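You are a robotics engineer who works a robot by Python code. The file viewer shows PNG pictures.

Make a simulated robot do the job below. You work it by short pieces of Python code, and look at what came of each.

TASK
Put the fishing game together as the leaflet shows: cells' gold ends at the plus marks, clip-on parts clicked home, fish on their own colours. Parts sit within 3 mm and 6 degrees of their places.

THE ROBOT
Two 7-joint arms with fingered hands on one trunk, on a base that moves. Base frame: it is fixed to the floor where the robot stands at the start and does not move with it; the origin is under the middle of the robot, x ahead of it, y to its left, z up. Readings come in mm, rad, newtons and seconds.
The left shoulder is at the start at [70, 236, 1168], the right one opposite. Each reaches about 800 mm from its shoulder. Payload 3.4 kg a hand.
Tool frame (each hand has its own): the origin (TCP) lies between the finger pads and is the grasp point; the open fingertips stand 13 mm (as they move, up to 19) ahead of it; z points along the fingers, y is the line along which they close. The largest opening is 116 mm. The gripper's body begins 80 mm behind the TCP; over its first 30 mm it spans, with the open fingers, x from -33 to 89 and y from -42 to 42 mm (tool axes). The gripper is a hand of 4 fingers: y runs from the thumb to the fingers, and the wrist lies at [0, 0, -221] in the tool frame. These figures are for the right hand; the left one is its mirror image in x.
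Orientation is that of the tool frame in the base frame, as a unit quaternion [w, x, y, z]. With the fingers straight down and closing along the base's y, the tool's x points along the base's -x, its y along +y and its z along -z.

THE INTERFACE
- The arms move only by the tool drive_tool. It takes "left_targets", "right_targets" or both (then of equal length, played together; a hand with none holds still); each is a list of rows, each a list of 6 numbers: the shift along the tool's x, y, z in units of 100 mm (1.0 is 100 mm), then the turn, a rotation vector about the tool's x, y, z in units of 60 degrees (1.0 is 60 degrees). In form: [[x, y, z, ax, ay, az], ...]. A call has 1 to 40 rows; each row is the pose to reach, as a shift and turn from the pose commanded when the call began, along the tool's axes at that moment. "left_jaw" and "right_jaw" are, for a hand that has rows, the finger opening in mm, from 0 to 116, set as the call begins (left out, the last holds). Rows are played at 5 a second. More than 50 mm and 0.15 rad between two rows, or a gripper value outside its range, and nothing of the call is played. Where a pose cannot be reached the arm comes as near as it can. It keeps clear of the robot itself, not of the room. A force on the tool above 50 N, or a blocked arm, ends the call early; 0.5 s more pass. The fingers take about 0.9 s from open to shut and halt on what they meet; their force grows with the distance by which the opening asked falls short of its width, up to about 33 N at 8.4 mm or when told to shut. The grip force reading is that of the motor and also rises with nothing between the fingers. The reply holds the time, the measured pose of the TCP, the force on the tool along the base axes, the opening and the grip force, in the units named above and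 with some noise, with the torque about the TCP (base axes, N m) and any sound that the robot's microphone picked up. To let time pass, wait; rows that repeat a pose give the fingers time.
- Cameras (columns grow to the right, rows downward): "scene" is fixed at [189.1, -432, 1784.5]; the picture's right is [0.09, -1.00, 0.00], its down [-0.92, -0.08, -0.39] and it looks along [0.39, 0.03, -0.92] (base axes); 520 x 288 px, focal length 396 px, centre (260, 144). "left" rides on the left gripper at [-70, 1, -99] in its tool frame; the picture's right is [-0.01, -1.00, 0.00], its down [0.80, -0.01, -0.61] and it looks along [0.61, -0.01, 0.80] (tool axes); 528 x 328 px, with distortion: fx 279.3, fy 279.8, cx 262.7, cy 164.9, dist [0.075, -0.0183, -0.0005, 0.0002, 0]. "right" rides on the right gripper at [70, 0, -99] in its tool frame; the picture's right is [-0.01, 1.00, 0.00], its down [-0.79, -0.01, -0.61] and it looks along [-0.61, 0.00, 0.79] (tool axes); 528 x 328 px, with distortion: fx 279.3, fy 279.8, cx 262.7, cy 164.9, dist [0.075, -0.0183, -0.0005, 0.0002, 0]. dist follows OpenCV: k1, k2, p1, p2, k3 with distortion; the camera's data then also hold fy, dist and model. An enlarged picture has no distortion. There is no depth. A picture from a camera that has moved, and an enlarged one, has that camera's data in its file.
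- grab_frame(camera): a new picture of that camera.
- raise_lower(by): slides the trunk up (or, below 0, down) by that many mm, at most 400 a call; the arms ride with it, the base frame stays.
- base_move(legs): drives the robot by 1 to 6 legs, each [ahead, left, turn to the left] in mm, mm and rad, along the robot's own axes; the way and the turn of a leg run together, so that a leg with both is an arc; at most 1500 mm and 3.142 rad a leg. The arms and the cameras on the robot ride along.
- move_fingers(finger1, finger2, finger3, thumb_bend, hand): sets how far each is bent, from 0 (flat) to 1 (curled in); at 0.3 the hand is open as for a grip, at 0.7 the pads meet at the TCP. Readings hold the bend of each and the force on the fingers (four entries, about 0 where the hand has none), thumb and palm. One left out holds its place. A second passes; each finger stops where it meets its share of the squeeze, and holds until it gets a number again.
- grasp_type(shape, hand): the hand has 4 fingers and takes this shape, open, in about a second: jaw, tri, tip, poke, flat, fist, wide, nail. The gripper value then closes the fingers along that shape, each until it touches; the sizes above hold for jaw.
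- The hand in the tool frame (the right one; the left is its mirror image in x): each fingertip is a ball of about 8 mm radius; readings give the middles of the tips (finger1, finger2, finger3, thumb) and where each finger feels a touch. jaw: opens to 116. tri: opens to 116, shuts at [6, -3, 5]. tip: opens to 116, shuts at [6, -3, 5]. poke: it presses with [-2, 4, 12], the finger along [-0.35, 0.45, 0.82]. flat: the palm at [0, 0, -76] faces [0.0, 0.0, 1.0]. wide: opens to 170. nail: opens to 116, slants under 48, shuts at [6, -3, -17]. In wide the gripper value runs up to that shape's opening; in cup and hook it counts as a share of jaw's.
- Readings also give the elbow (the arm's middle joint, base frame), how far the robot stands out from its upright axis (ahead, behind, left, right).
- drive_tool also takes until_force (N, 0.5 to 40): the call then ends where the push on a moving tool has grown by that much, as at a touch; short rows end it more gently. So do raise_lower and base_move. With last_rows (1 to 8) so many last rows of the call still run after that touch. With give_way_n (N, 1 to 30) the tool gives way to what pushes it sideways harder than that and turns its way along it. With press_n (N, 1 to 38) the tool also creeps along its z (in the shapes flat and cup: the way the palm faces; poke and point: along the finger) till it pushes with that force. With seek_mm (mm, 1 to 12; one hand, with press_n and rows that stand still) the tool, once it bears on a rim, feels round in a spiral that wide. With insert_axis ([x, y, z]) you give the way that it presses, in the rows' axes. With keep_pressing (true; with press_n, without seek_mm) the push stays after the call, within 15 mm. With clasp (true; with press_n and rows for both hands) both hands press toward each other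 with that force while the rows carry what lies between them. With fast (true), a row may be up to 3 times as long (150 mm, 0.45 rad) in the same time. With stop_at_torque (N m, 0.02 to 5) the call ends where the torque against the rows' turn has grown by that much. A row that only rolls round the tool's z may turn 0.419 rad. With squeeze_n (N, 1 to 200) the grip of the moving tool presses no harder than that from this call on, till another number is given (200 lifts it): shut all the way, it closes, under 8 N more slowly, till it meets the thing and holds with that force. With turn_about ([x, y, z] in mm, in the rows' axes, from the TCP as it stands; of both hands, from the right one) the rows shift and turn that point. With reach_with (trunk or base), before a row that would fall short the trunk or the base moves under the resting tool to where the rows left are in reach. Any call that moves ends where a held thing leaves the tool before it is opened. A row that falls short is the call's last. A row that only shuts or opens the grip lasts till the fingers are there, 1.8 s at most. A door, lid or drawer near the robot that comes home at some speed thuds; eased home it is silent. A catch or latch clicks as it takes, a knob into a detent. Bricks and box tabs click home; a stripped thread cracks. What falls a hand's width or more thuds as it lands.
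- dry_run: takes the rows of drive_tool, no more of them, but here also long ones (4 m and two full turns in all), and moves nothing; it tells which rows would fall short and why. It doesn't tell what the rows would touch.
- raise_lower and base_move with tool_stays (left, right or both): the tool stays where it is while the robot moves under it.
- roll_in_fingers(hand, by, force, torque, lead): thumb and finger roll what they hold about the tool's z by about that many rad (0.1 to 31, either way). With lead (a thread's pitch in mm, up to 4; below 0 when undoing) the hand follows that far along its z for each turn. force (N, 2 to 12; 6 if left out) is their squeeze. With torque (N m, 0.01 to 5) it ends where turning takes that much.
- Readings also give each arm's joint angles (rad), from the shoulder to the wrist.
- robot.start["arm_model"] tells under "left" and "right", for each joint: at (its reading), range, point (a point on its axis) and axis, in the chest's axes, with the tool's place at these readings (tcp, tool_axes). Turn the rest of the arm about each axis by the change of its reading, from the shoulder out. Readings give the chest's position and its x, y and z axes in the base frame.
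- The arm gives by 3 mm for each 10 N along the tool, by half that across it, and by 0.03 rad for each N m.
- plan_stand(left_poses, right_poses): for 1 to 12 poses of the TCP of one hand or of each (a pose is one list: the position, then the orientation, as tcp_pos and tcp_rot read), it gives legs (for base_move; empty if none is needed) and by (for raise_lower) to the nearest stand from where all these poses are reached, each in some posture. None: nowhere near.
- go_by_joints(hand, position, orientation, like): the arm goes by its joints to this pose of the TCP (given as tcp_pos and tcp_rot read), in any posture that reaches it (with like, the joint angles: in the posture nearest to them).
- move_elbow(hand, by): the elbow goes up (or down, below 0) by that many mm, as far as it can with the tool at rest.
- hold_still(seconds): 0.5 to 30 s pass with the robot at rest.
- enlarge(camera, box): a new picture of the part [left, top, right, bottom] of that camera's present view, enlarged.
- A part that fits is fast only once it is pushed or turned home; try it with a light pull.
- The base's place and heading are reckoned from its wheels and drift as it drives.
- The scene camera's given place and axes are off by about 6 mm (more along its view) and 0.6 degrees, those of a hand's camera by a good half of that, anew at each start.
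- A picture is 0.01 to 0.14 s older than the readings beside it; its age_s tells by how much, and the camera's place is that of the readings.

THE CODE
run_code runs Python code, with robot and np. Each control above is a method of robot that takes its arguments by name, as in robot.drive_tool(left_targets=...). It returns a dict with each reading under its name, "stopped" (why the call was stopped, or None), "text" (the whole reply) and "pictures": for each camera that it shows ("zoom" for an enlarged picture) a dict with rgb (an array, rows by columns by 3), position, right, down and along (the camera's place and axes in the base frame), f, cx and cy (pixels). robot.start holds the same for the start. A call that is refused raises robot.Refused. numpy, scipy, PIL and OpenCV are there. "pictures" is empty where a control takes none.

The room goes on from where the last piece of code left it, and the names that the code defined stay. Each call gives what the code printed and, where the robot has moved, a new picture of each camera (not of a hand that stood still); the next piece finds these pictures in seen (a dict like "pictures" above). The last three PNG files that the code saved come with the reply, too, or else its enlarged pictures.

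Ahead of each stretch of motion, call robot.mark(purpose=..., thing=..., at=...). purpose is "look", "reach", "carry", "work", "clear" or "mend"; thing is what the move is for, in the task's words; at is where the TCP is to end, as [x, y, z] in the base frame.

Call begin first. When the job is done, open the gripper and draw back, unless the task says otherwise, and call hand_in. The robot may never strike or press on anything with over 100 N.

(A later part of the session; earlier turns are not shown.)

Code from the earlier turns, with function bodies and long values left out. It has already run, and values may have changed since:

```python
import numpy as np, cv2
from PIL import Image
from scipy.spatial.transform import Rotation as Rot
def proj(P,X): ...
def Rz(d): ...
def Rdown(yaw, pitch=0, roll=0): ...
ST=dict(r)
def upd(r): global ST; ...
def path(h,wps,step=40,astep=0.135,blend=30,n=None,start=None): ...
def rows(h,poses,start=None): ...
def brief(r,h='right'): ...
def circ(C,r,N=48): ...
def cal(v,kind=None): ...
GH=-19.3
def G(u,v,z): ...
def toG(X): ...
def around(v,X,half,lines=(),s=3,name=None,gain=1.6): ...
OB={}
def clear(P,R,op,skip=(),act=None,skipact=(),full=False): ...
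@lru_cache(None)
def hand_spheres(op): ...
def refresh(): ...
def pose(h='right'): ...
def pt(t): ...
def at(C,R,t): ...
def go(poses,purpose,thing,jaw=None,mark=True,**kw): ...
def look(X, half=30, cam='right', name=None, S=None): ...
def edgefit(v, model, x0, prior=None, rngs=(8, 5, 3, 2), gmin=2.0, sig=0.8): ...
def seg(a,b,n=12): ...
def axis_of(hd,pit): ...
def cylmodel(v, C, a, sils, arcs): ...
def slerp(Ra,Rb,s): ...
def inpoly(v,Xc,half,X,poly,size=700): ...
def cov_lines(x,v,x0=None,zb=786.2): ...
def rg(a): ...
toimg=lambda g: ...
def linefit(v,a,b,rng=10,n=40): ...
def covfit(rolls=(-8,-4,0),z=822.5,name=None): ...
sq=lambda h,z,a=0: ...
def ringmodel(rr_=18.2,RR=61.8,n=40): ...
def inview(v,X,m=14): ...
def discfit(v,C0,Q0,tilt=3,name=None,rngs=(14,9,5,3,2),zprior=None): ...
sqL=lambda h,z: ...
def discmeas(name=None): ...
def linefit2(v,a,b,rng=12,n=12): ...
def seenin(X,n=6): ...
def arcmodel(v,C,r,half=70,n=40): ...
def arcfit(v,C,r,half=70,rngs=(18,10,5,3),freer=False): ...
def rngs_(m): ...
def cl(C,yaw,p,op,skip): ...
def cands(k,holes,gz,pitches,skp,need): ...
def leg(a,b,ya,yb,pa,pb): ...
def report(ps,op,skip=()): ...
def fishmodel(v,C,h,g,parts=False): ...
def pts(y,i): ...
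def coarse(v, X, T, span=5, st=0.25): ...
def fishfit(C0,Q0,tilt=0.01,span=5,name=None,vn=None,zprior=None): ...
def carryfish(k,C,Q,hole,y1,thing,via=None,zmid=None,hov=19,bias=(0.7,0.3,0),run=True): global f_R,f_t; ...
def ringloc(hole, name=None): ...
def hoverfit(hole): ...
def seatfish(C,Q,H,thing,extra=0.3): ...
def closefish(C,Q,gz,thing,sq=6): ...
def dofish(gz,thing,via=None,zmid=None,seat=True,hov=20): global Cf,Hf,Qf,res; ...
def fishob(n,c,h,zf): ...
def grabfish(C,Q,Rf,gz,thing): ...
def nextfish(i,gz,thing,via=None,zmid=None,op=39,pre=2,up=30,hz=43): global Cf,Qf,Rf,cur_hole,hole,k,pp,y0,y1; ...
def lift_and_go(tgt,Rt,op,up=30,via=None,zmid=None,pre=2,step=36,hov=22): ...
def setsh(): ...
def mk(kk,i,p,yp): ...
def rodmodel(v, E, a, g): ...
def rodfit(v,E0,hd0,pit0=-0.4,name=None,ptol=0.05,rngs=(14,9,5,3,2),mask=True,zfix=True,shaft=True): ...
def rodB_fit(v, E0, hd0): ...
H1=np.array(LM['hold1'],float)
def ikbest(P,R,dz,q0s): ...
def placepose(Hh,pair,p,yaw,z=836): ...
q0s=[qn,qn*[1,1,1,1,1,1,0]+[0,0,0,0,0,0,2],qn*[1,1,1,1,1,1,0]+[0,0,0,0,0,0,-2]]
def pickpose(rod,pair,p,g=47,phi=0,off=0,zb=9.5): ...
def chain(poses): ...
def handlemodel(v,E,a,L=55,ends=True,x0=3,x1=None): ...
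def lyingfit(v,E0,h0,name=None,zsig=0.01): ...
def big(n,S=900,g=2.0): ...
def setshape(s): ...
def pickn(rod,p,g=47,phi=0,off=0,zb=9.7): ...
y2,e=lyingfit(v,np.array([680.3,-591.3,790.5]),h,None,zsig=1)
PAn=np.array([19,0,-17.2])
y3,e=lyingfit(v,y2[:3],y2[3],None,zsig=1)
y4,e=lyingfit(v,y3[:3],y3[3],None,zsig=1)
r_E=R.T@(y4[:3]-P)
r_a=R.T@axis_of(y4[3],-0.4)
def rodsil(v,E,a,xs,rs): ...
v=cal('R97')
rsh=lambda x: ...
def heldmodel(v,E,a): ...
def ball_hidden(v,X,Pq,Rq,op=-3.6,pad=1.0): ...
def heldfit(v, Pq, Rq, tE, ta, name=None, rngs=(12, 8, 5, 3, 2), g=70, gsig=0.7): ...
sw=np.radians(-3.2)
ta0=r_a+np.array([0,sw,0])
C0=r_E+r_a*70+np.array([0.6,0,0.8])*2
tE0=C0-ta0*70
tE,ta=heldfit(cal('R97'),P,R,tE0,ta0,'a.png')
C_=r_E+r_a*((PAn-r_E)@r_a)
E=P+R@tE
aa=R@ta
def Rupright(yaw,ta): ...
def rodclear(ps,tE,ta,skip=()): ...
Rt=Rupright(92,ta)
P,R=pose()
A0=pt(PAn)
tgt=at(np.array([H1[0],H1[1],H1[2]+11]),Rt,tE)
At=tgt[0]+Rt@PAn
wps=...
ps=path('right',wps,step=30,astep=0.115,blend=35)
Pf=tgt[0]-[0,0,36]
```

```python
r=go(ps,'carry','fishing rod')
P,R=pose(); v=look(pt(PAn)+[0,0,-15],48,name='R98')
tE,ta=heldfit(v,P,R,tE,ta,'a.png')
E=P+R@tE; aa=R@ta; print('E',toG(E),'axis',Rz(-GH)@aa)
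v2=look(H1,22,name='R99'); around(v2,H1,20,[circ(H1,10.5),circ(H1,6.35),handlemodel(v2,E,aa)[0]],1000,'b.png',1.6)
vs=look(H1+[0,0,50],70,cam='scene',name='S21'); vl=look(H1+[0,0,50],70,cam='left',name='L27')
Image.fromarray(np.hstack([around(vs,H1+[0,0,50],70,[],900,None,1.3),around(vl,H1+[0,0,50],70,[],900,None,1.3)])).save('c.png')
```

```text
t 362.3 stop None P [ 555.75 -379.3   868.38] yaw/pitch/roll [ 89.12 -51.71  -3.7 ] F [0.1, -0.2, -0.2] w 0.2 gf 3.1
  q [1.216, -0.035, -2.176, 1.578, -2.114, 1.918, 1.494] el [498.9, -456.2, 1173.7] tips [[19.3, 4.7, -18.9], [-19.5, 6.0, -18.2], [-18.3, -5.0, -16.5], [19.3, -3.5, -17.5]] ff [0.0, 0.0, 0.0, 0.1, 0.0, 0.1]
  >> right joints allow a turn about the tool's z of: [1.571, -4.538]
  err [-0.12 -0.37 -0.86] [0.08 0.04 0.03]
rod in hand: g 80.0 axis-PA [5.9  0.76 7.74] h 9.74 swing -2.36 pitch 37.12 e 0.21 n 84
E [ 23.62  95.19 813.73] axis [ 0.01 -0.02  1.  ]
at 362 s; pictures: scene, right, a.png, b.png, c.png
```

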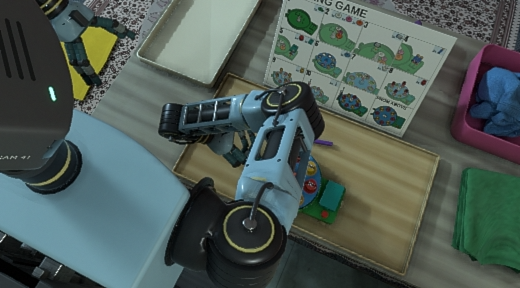

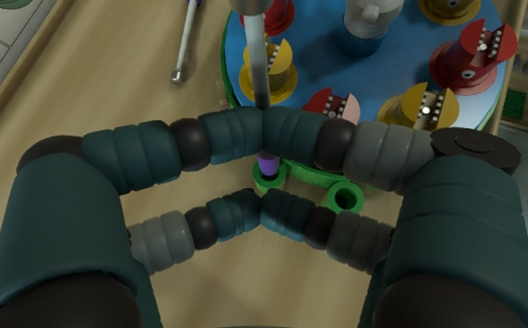

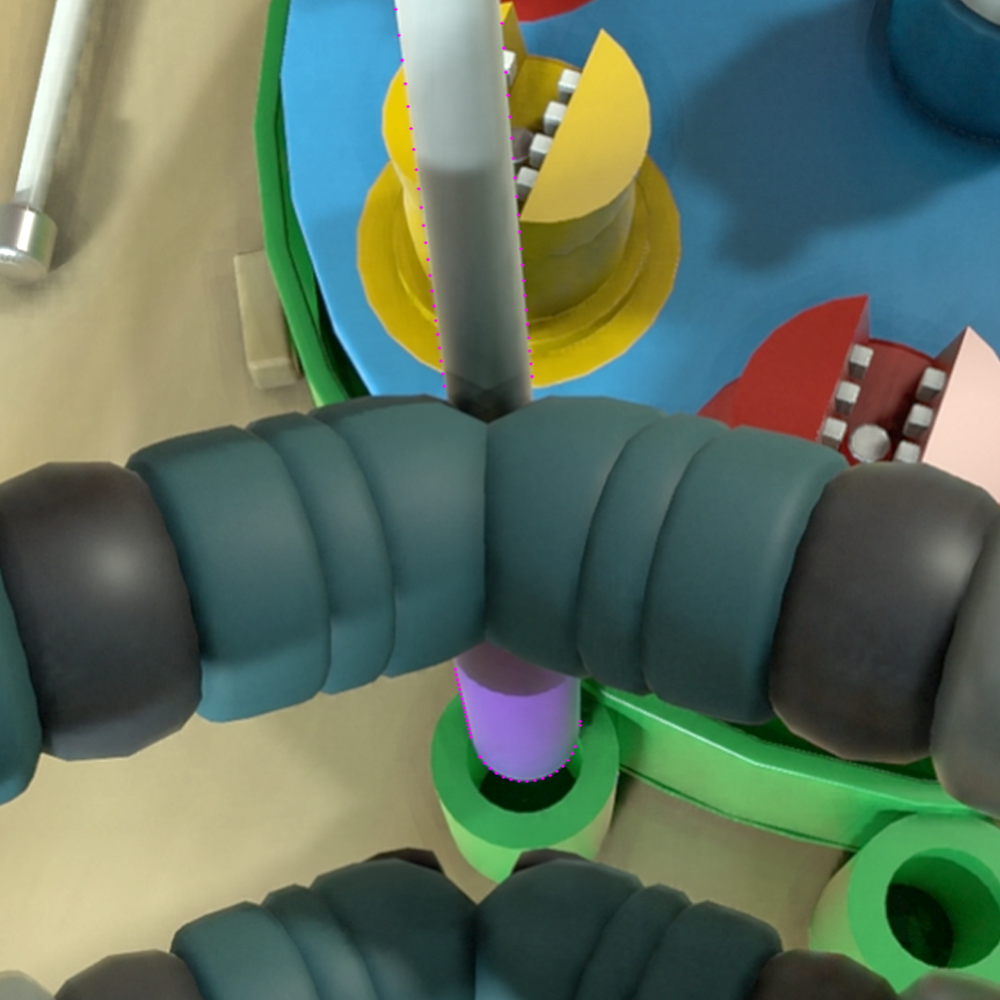

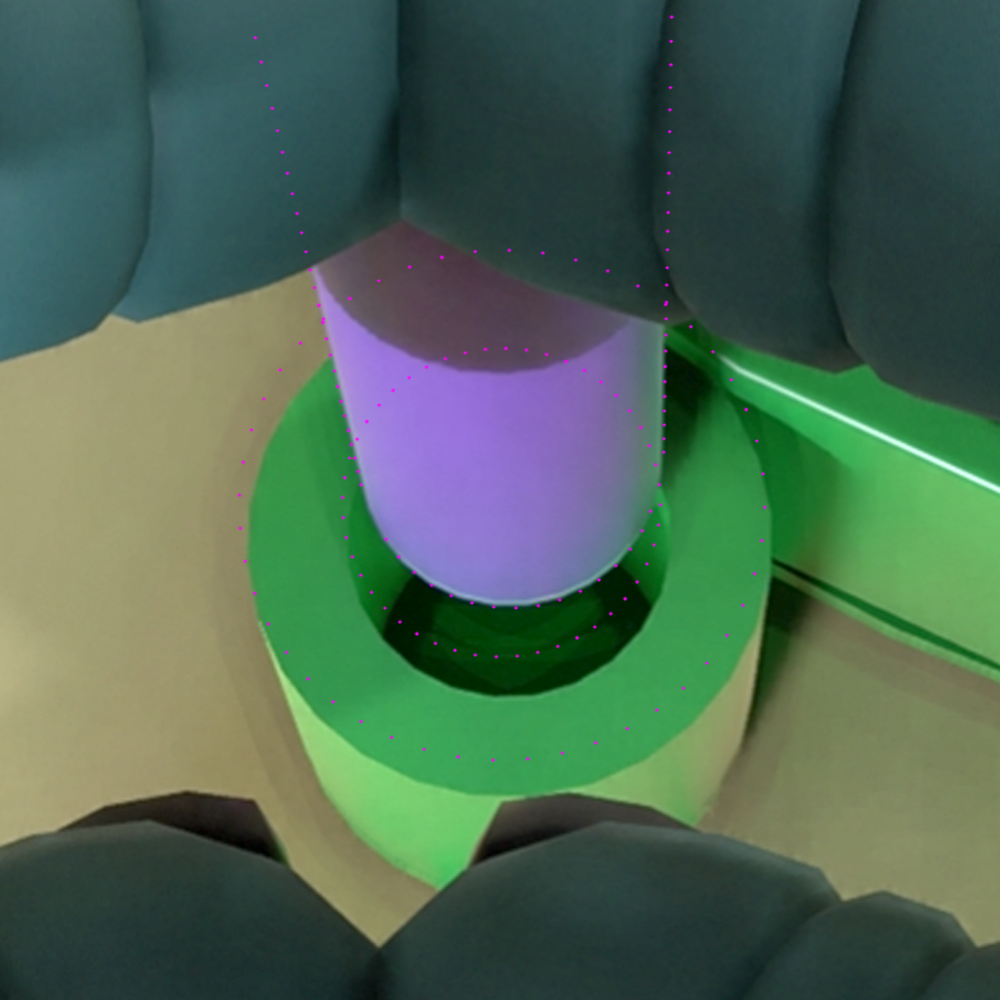

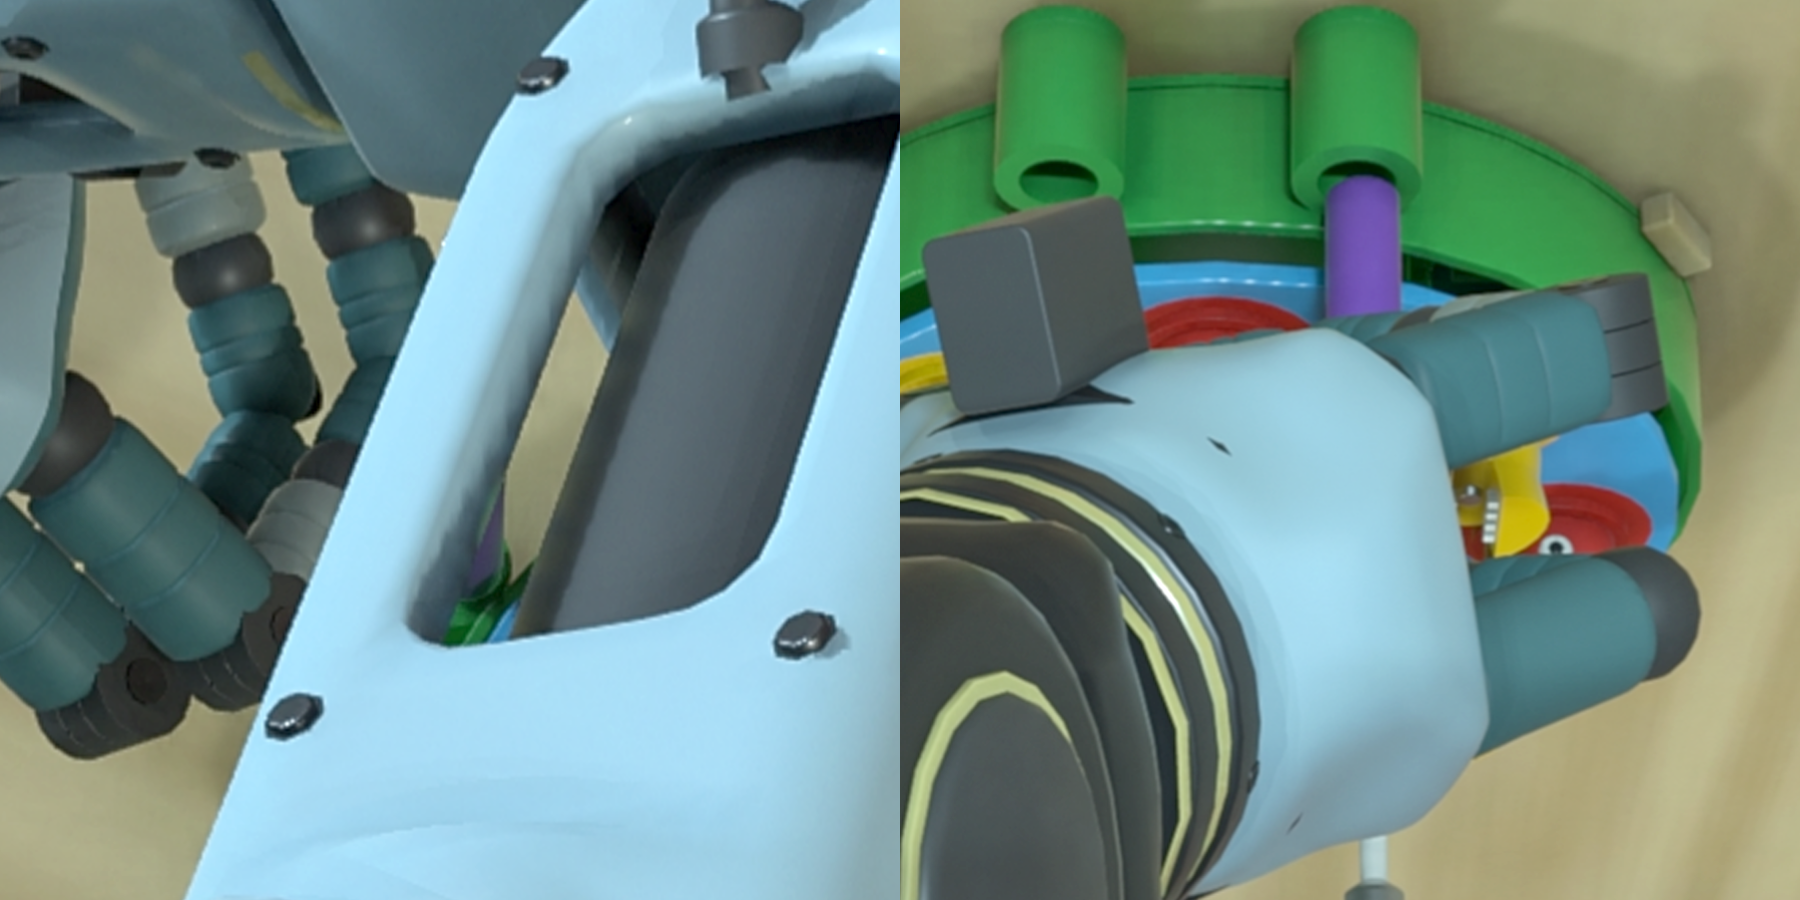

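```python
def holderfit(v,H0,Pq,Rq,E=None,aa=None,rb=None,zsig=0.5,name=None):
    w=v['position']-H0; h0=np.arctan2(w[1],w[0]); t=h0+np.radians(np.linspace(-115,115,40)); t2=h0+np.radians(np.linspace(-70,70,26))
    def raw(y):
        X=np.vstack([y[:3]+y[3]*np.c_[np.cos(t),np.sin(t),0*t],y[:3]+y[4]*np.c_[np.cos(t2),np.sin(t2),0*t2]])
        T=np.vstack([np.c_[-np.sin(t),np.cos(t),0*t],np.c_[-np.sin(t2),np.cos(t2),0*t2]]); return X,T
    y=np.r_[H0,10.5,6.4]; X0=raw(y)[0]; m=~ball_hidden(v,X0,Pq,Rq,pad=0.5) if Pq is not None else np.ones(len(X0),bool)
    mod=lambda y:(raw(y)[0][m],raw(y)[1][m])
    y,e=edgefit(v,mod,y,lambda y:[(y[2]-H0[2])/zsig*0.3],(16,10,6,3,2))
    return y,e,mod(y)[0]
P,R=pose()
v=look(pt(PAn)+[0,0,-15],48,name='R100')
tE,ta=heldfit(v,P,R,tE,ta,None,g=80,gsig=10); tE,ta=heldfit(v,P,R,tE,ta,None,g=80,gsig=10)
E=P+R@tE; aa=R@ta; print('E',toG(E),'axis deg',np.degrees(Rz(-GH)@aa))
v2=look(H1,22,name='R101'); yh,e,Xh=holderfit(v2,H1+Rz(92)@np.array([1.4,0,0]),P,R,zsig=0.05); print(toG(yh[:3]),yh[3:],e)
around(v2,H1,20,[Xh,heldmodel(v2,E,aa)[0]],1000,'a.png',1.6)
vl=look(H1+[0,0,8],26,cam='left',name='L28'); around(vl,H1+[0,0,8],22,[],1000,'b.png',1.5)
vl2=look(E+aa*125,30,cam='left',name='L29'); around(vl2,E+aa*118,26,[seg(E+aa*90,E+aa*128,20)],800,'c.png',1.3)
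print(ST['t'])
```

```text
rod in hand: g 80.5 axis-PA [5.55 0.83 7.13] h 9.04 swing -2.31 pitch 37.69 e 0.18 n 86
rod in hand: g 81.1 axis-PA [5.57 0.83 7.13] h 9.05 swing -2.29 pitch 37.79 e 0.19 n 86
E [ 23.73  94.98 812.78] axis deg [ 0.16 -0.41 57.29]
[ 22.84  97.66 812.91] [10.43  6.41] 0.1746721436510429
362.3
at 362 s; pictures: a.png, b.png, c.png
```

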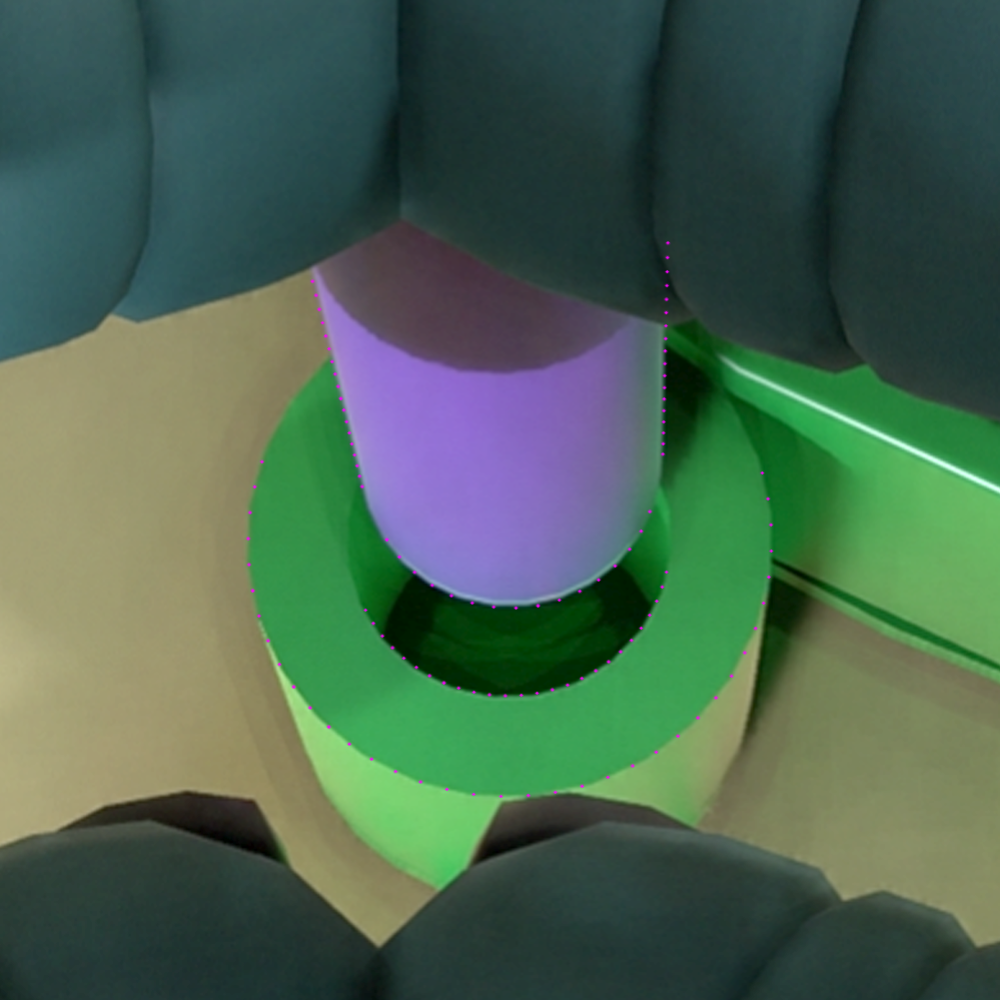

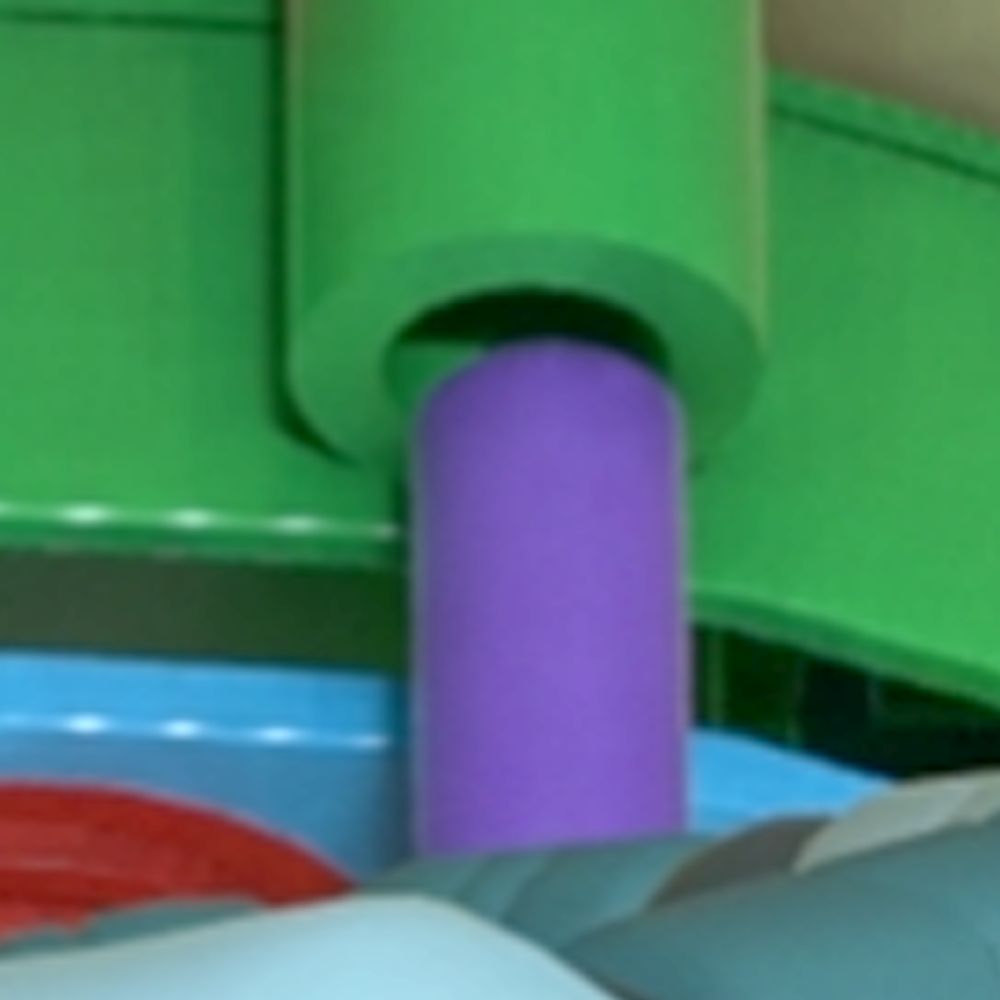

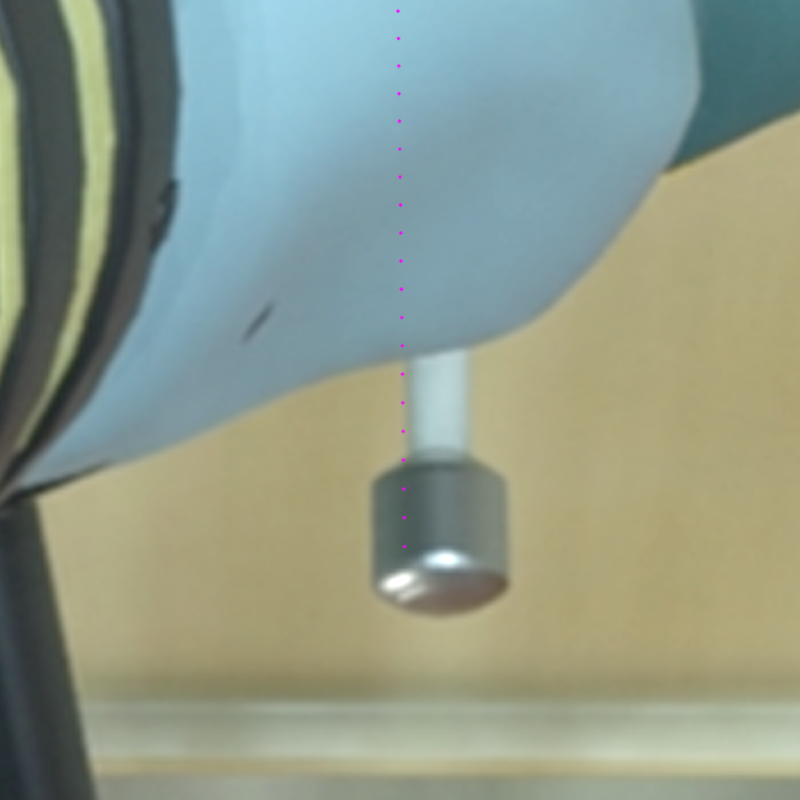

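```python
for i in range(4):
    g_=robot.grab_frame(camera='right')
    print({k:(np.round(g_[k],2).tolist() if k!='right_touch' else g_[k]) for k in g_ if k in('t','right_finger forces','right_fingertips','right_touch','right_grasp_force','right_gripper_width','right_bend')})
print(g_['text'])
```

```text
{}
{}
{}
{}
taken
at 362 s; pictures: none, as the robot has not moved
```

```python
r=upd(robot.hold_still(seconds=0.5)); refresh(); brief(r); print(r['text'])
P,R=pose(); v=look(pt(PAn)+[0,0,-15],48,name='R102')
tE,ta=heldfit(v,P,R,tE,ta,'a.png',g=81,gsig=10)
v2=look(pt(PAn),14,name='R103'); around(v2,pt(PAn)+[0,0,2],13,[],1000,'b.png',2.0)
```

```text
t 362.8 stop None P [ 555.87 -379.22  868.47] yaw/pitch/roll [ 89.15 -51.53  -3.64] F [-0.4, 0.3, 0.0] w 0.2 gf 3.1
  q [1.216, -0.033, -2.175, 1.58, -2.112, 1.918, 1.494] el [500.4, -456.5, 1176.0] tips [[19.3, 4.7, -18.9], [-19.5, 6.0, -18.2], [-18.3, -5.0, -16.5], [19.3, -3.5, -17.5]] ff [0.0, 0.0, 0.0, 0.0, 0.1, 0.0]
t: 362.8
left_tcp_pos: [657.9, -52.4, 1070.8]
left_tcp_rot: [-0.212, -0.556, 0.789, -0.151]
left_wrist_force: [0.2, 0.0, -0.3]
left_mean force: [-0.23, 0.28, -0.06]
left_ft_torque: [0.03, 0.02, -0.04]
left_gripper_width: 115.7
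left_grasp_force: 0.1
left_shape: jaw
left_bend: [0.3, 0.3, 0.3, 0.3]
left_finger forces: [0.0, 0.0, 0.0, 0.0, 0.0, 0.0]
left_fingertips: [[-18.6, 66.3, 4.5], [19.5, 65.9, 5.1], [18.4, -66.5, 4.8], [-19.7, -65.4, 4.9]]
left_joint angles: [1.285, 1.649, -1.377, 2.335, -1.189, 1.164, 0.588]
left_elbow: [515.3, 298.0, 1287.7]
right_tcp_pos: [556.7, -377.9, 869.2]
right_tcp_rot: [0.29, 0.642, -0.631, 0.325]
right_wrist_force: [-0.4, 0.3, 0.0]
right_mean force: [-0.12, -0.05, 0.26]
right_ft_torque: [-0.02, -0.01, -0.01]
right_gripper_width: 0.2
right_grasp_force: 3.1
right_shape: nail
right_bend: [0.77, 0.76, 0.76, 0.57]
right_finger forces: [0.0, 0.0, 0.0, 0.0, 0.1, 0.0]
right_fingertips: [[19.3, 4.7, -18.9], [-19.5, 6.0, -18.2], [-18.3, -5.0, -16.5], [19.3, -3.5, -17.5]]
right_joint angles: [1.216, -0.033, -2.175, 1.58, -2.112, 1.918, 1.494]
right_elbow: [500.4, -456.5, 1176.0]
trunk travel left (down, up): [-791.0, 149.0]
robot x, y, heading: [265.3, -155.6, -0.351]
stands out: [409.0, 263.0, 578.0, 297.0]
chest position: [270.2, -154.5, 1284.5]
chest axes: [[0.9402, -0.3405, -0.0019], [0.3405, 0.9402, -0.0015], [0.0023, 0.0008, 1.0]]
rod in hand: g 81.4 axis-PA [5.64 0.82 7.11] h 9.08 swing -2.32 pitch 38.2 e 0.24 n 83
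at 363 s; pictures: scene, a.png, b.png
```

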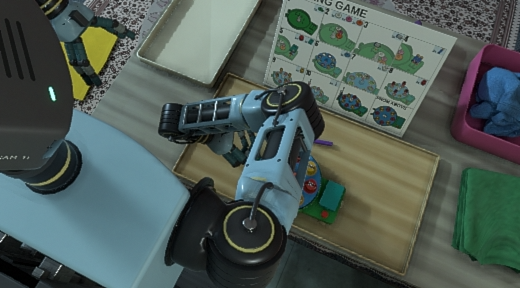

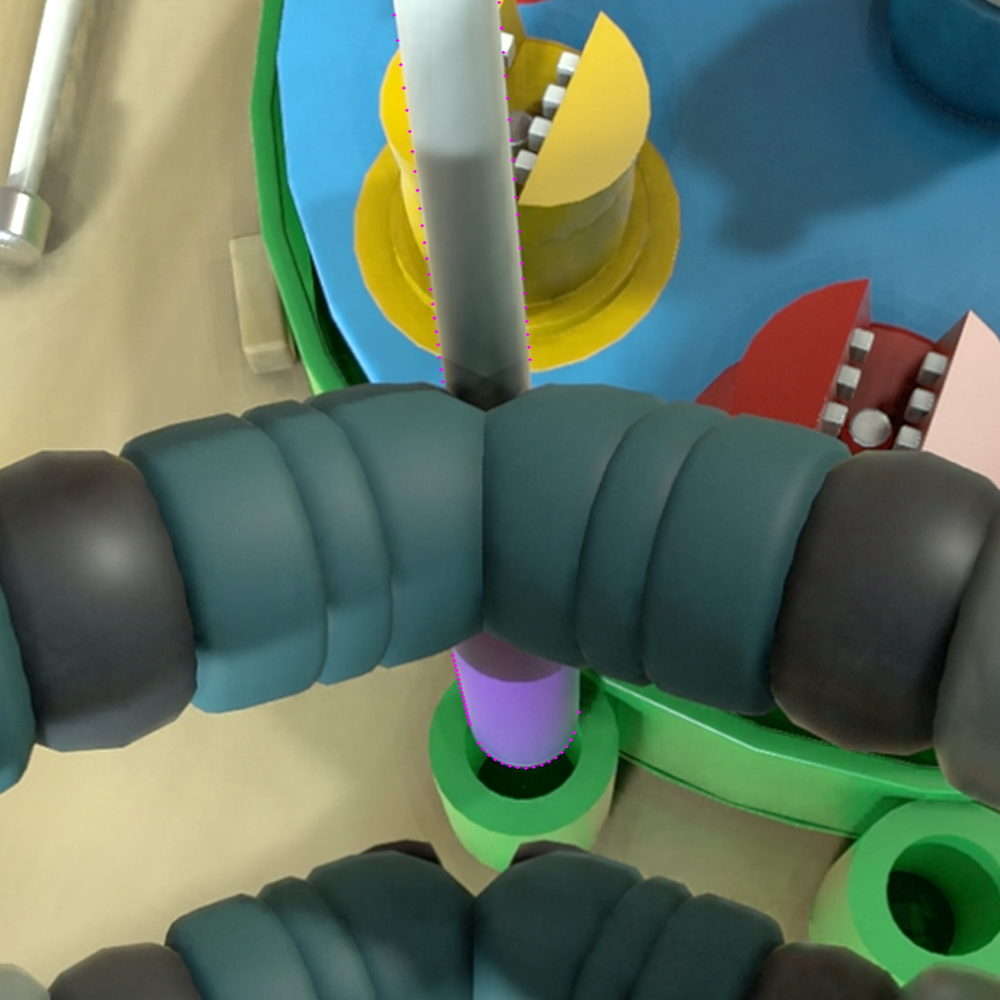

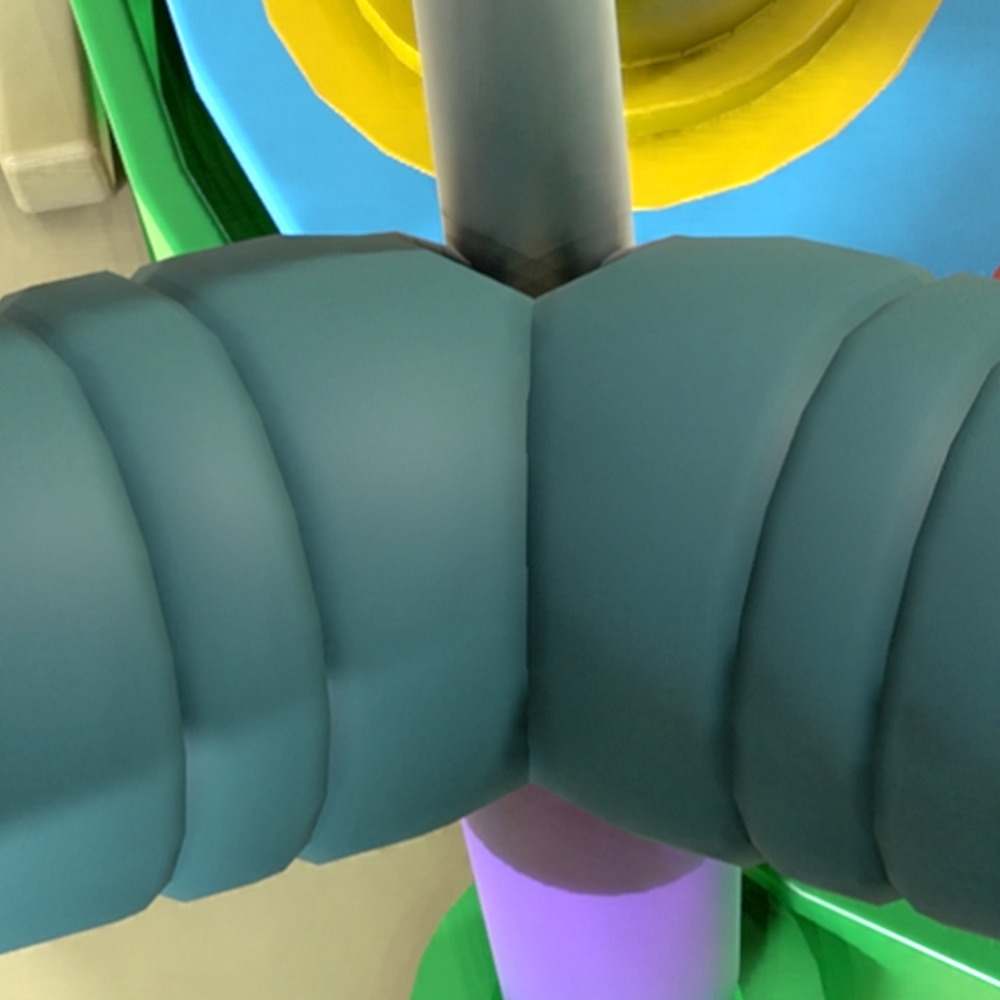

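```python
P,R=pose(); E_st=P+R@tE; hd=axis_of(89,0)
ps=[(P+hd*d+[0,0,-z],R) for d,z in ((0.7,0),(1.5,1),(2.2,3),(2.5,5))]
r=go(ps,'mend','fishing rod')
P,R=pose(); v=look(pt(PAn)+[0,0,-15],48,name='R104')
# start from the standing pose, the foot kept on the rim
tE2,ta2=heldfit(v,P,R,R.T@(E_st-P),R.T@np.array([0,0,1.]),'a.png',g=76,gsig=10,rngs=(20,12,8,5,3,2))
E=P+R@tE2; aa=R@ta2; print('E',toG(E),'axis deg',np.degrees(Rz(-GH)@aa)[:2])
vl2=look(E+aa*125,30,cam='left',name='L30'); 
Image.fromarray(np.hstack([around(cal(n),E_st+[0,0,120],16,[],600,None,1.3) for n in ('L29','L30')])).save('b.png')
```

```text
t 364.0 stop None P [ 555.17 -376.65  863.83] yaw/pitch/roll [ 89.38 -51.64  -3.5 ] F [-0.1, 0.1, -0.4] w 0.2 gf 3.5
  q [1.204, -0.044, -2.182, 1.559, -2.117, 1.911, 1.494] el [496.1, -455.3, 1172.9] tips [[19.3, 4.7, -18.9], [-19.5, 6.0, -18.2], [-18.3, -5.0, -16.5], [19.3, -3.5, -17.5]] ff [0.0, 0.1, 0.0, 0.0, 0.0, 0.1]
  >> right joints allow a turn about the tool's z of: [1.571, -4.538]
  err [-0.75  0.07  0.36] [-0.12  0.09  0.13]
rod in hand: g 77.7 axis-PA [6.54 0.74 8.09] h 10.4 swing -1.87 pitch 38.83 e 0.23 n 77
E [ 23.82  94.97 811.73] axis deg [-0.47  0.38]
at 364 s; pictures: scene, right, a.png, b.png
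```

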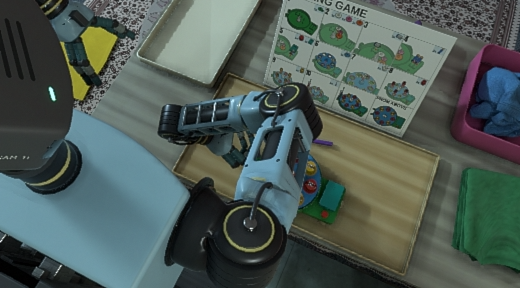

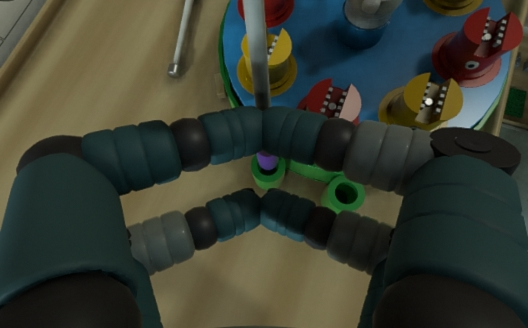

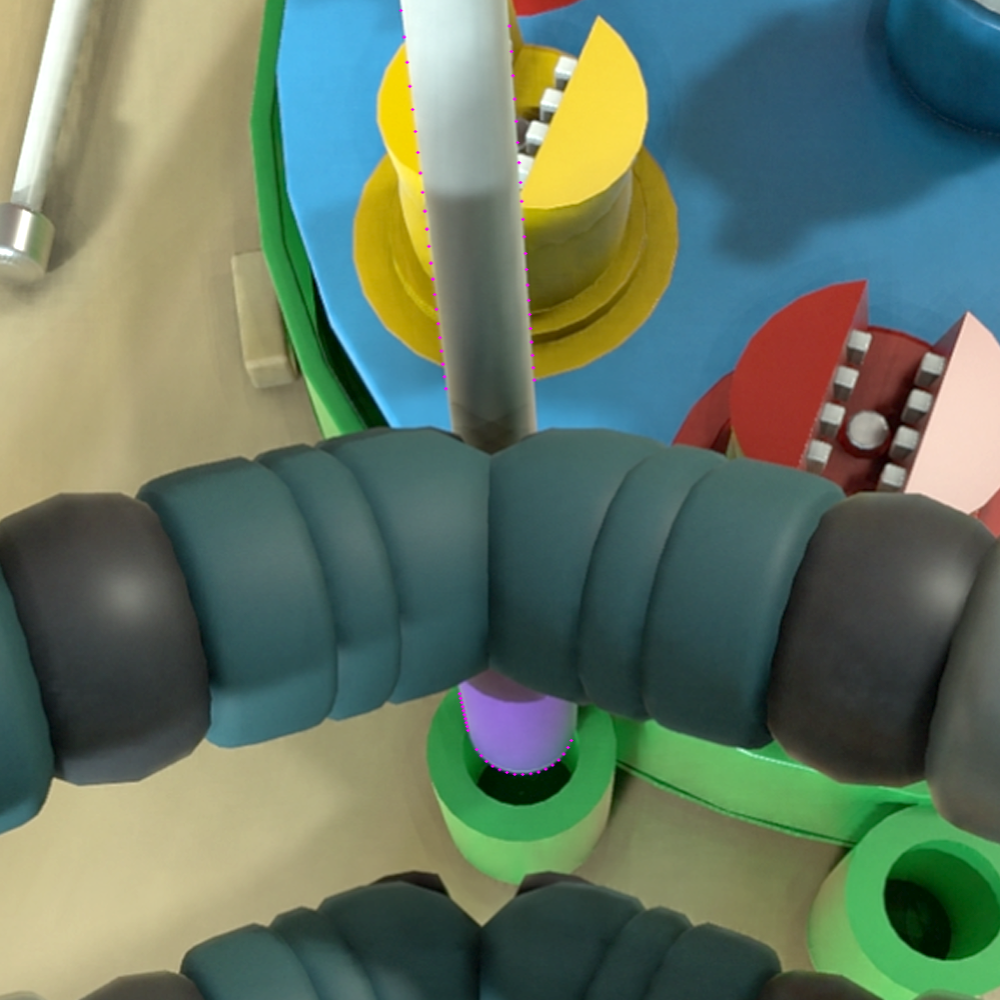

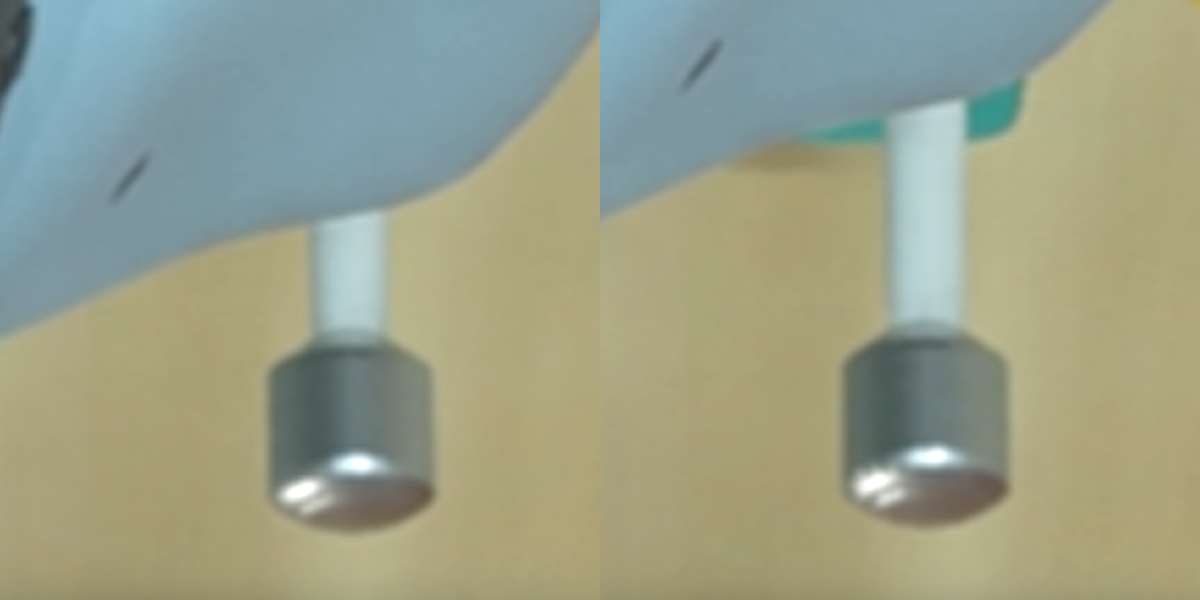

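```python
P,R=pose(); E_st=P+R@tE2
ps=[(P+hd*d+[0,0,-z],R) for d,z in ((0.8,1),(1.7,3),(2.5,5))]
r=go(ps,'mend','fishing rod')
P,R=pose(); v=look(pt(PAn)+[0,0,-15],48,name='R105')
tE3,ta3=heldfit(v,P,R,R.T@(E_st+[0,0,1]-P),R.T@np.array([0,0,1.]),'a.png',g=72,gsig=10,rngs=(20,12,8,5,3,2))
E=P+R@tE3; aa=R@ta3; print('E',toG(E),'axis deg',np.degrees(Rz(-GH)@aa)[:2])
vl2=look(E+aa*125,30,cam='left',name='L31'); 
Image.fromarray(np.hstack([around(cal(n),E_st+[0,0,121],16,[],600,None,1.3) for n in ('L29','L30','L31')])).save('b.png')
```

```text
t 364.9 stop None P [ 554.95 -374.62  858.15] yaw/pitch/roll [ 89.12 -51.67  -3.59] F [0.1, 0.7, -0.6] w 0.2 gf 5.2
  q [1.189, -0.061, -2.187, 1.531, -2.121, 1.906, 1.491] el [496.7, -448.8, 1169.8] tips [[19.3, 4.7, -18.9], [-19.5, 6.0, -18.2], [-18.9, -5.9, -18.2], [19.3, -3.5, -17.5]] ff [0.0, 0.0, 0.0, 0.0, 0.0, 0.1]
  >> right joints allow a turn about the tool's z of: [1.571, -4.538]
  err [-0.26 -0.48 -0.68] [-0.03 -0.05 -0.2 ]
rod in hand: g 72.1 axis-PA [7.19 0.51 8.21] h 10.91 swing -2.01 pitch 41.09 e 0.17 n 59
E [ 24.15  93.72 812.23] axis deg [-1.21  2.55]
at 365 s; pictures: scene, right, a.png, b.png
```

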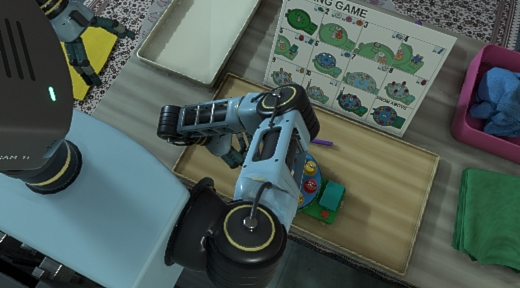

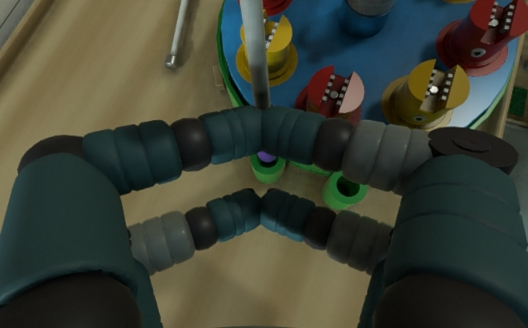

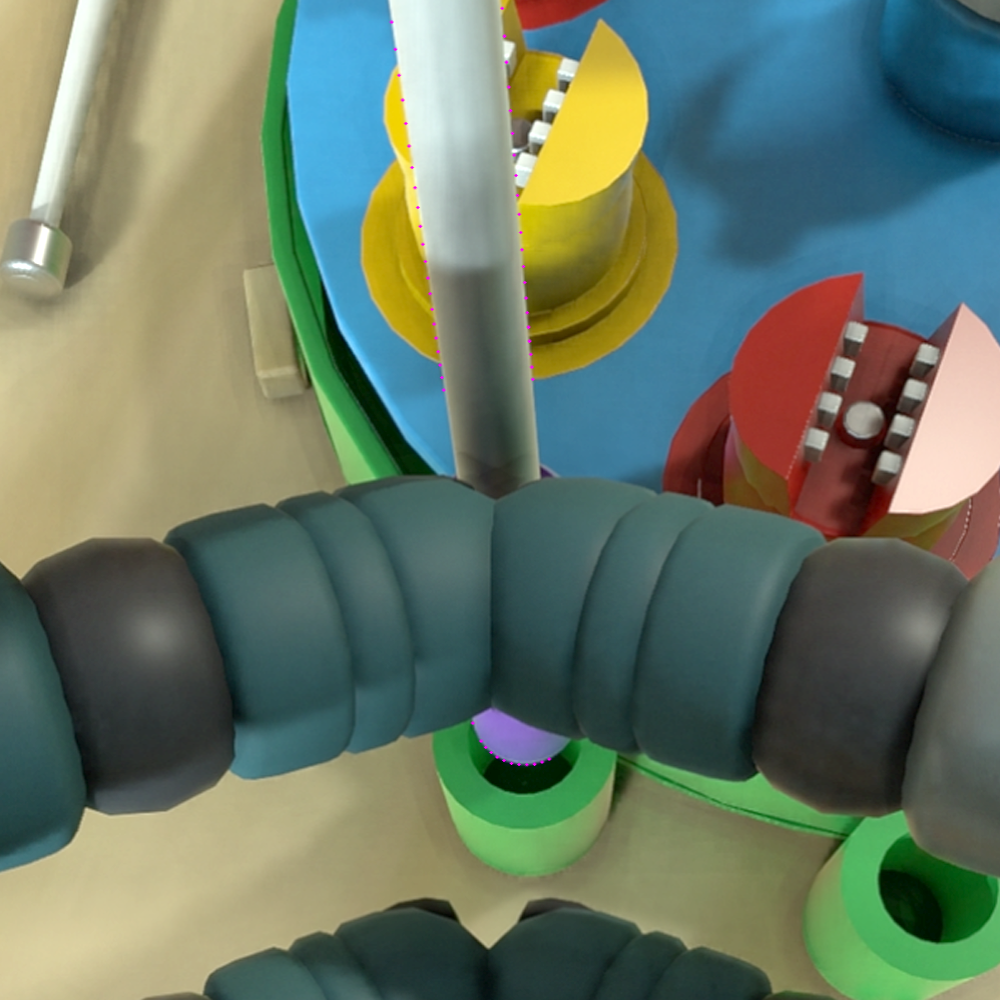

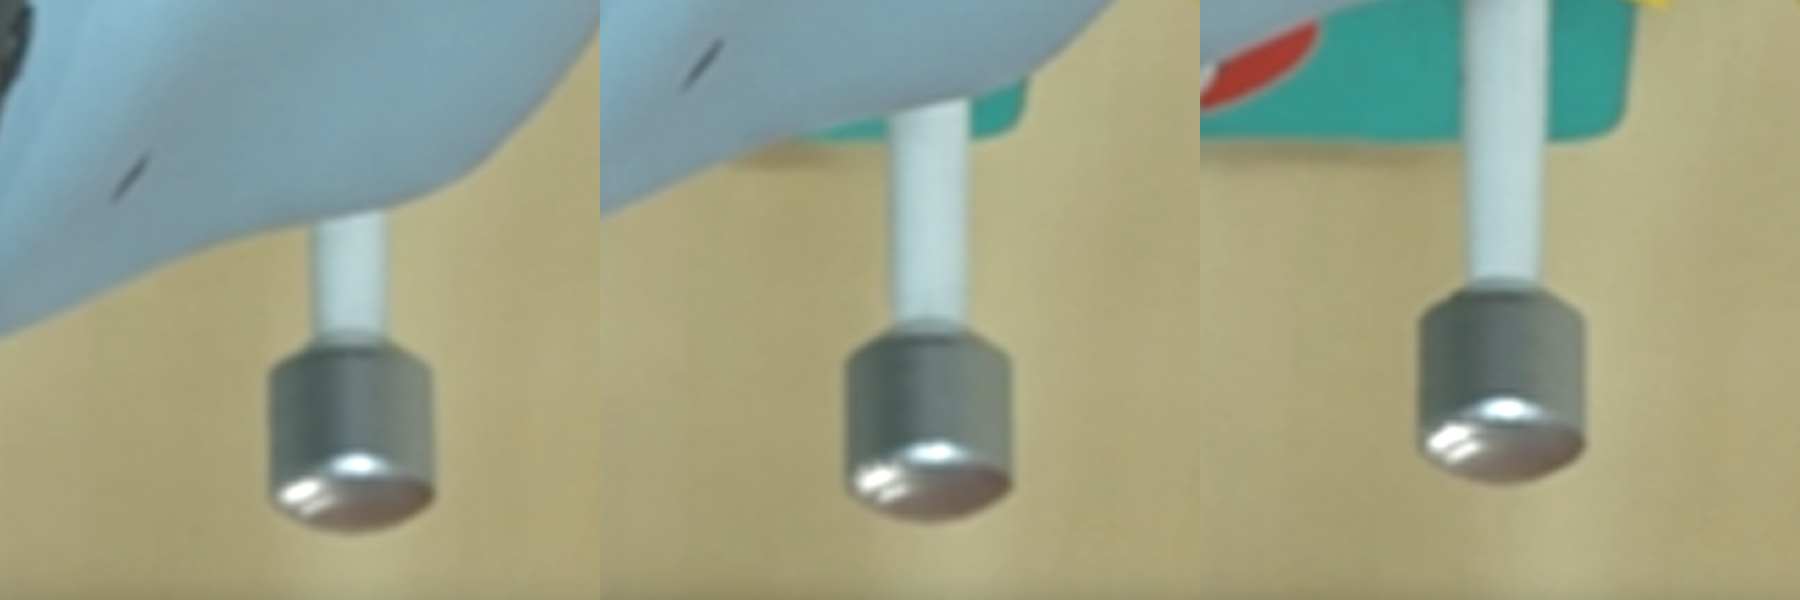

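```python
P,R=pose()
def footcheck(name=None,nm=None):
    P,R=pose(); v2=look(H1,22,name=nm); yh,e,Xh=holderfit(v2,H1+Rz(92)@np.array([1.4,0,0]),P,R,zsig=0.05)
    if name: around(v2,yh[:3],17,[Xh],900,name,1.6)
    return yh,e,v2
yh,e,v2=footcheck('a.png','R106'); print(toG(yh[:3]),yh[3:],e)
# near edge of the foot, taken at the rim's height
w=v2['position']-yh[:3]; h0=np.arctan2(w[1],w[0]); t=h0+np.radians(np.linspace(-40,40,16))
for nm,yy in (('R101',None),('R106',yh)):
    vv=cal(nm); yy=yy if yy is not None else holderfit(vv,H1+Rz(92)@np.array([1.4,0,0]),None,None,zsig=0.05)[0]
    mod=lambda y:(np.r_[y,H1[2]+0.6]+5.8*np.c_[np.cos(t),np.sin(t),0*t],np.c_[-np.sin(t),np.cos(t),0*t])
    y,e=edgefit(vv,mod,(yy[:3]-axis_of(89,0)*2.8)[:2],None,(10,6,3,2)); print(nm,Rz(-89)@(np.r_[y,0]-np.r_[yy[:2],0]),e)
vl=look(H1+[0,0,8],26,cam='left',name='L32'); around(vl,H1+[0,0,8],22,[],800,'b.png',1.5)
```

```text
[ 23.16  96.49 812.91] [10.42  6.42] 0.19136569997249014
R101 [-2.87  0.    0.  ] 0.19231517650678137
R106 [-2.69  0.02  0.  ] 0.17373463779904036
at 365 s; pictures: a.png, b.png
```

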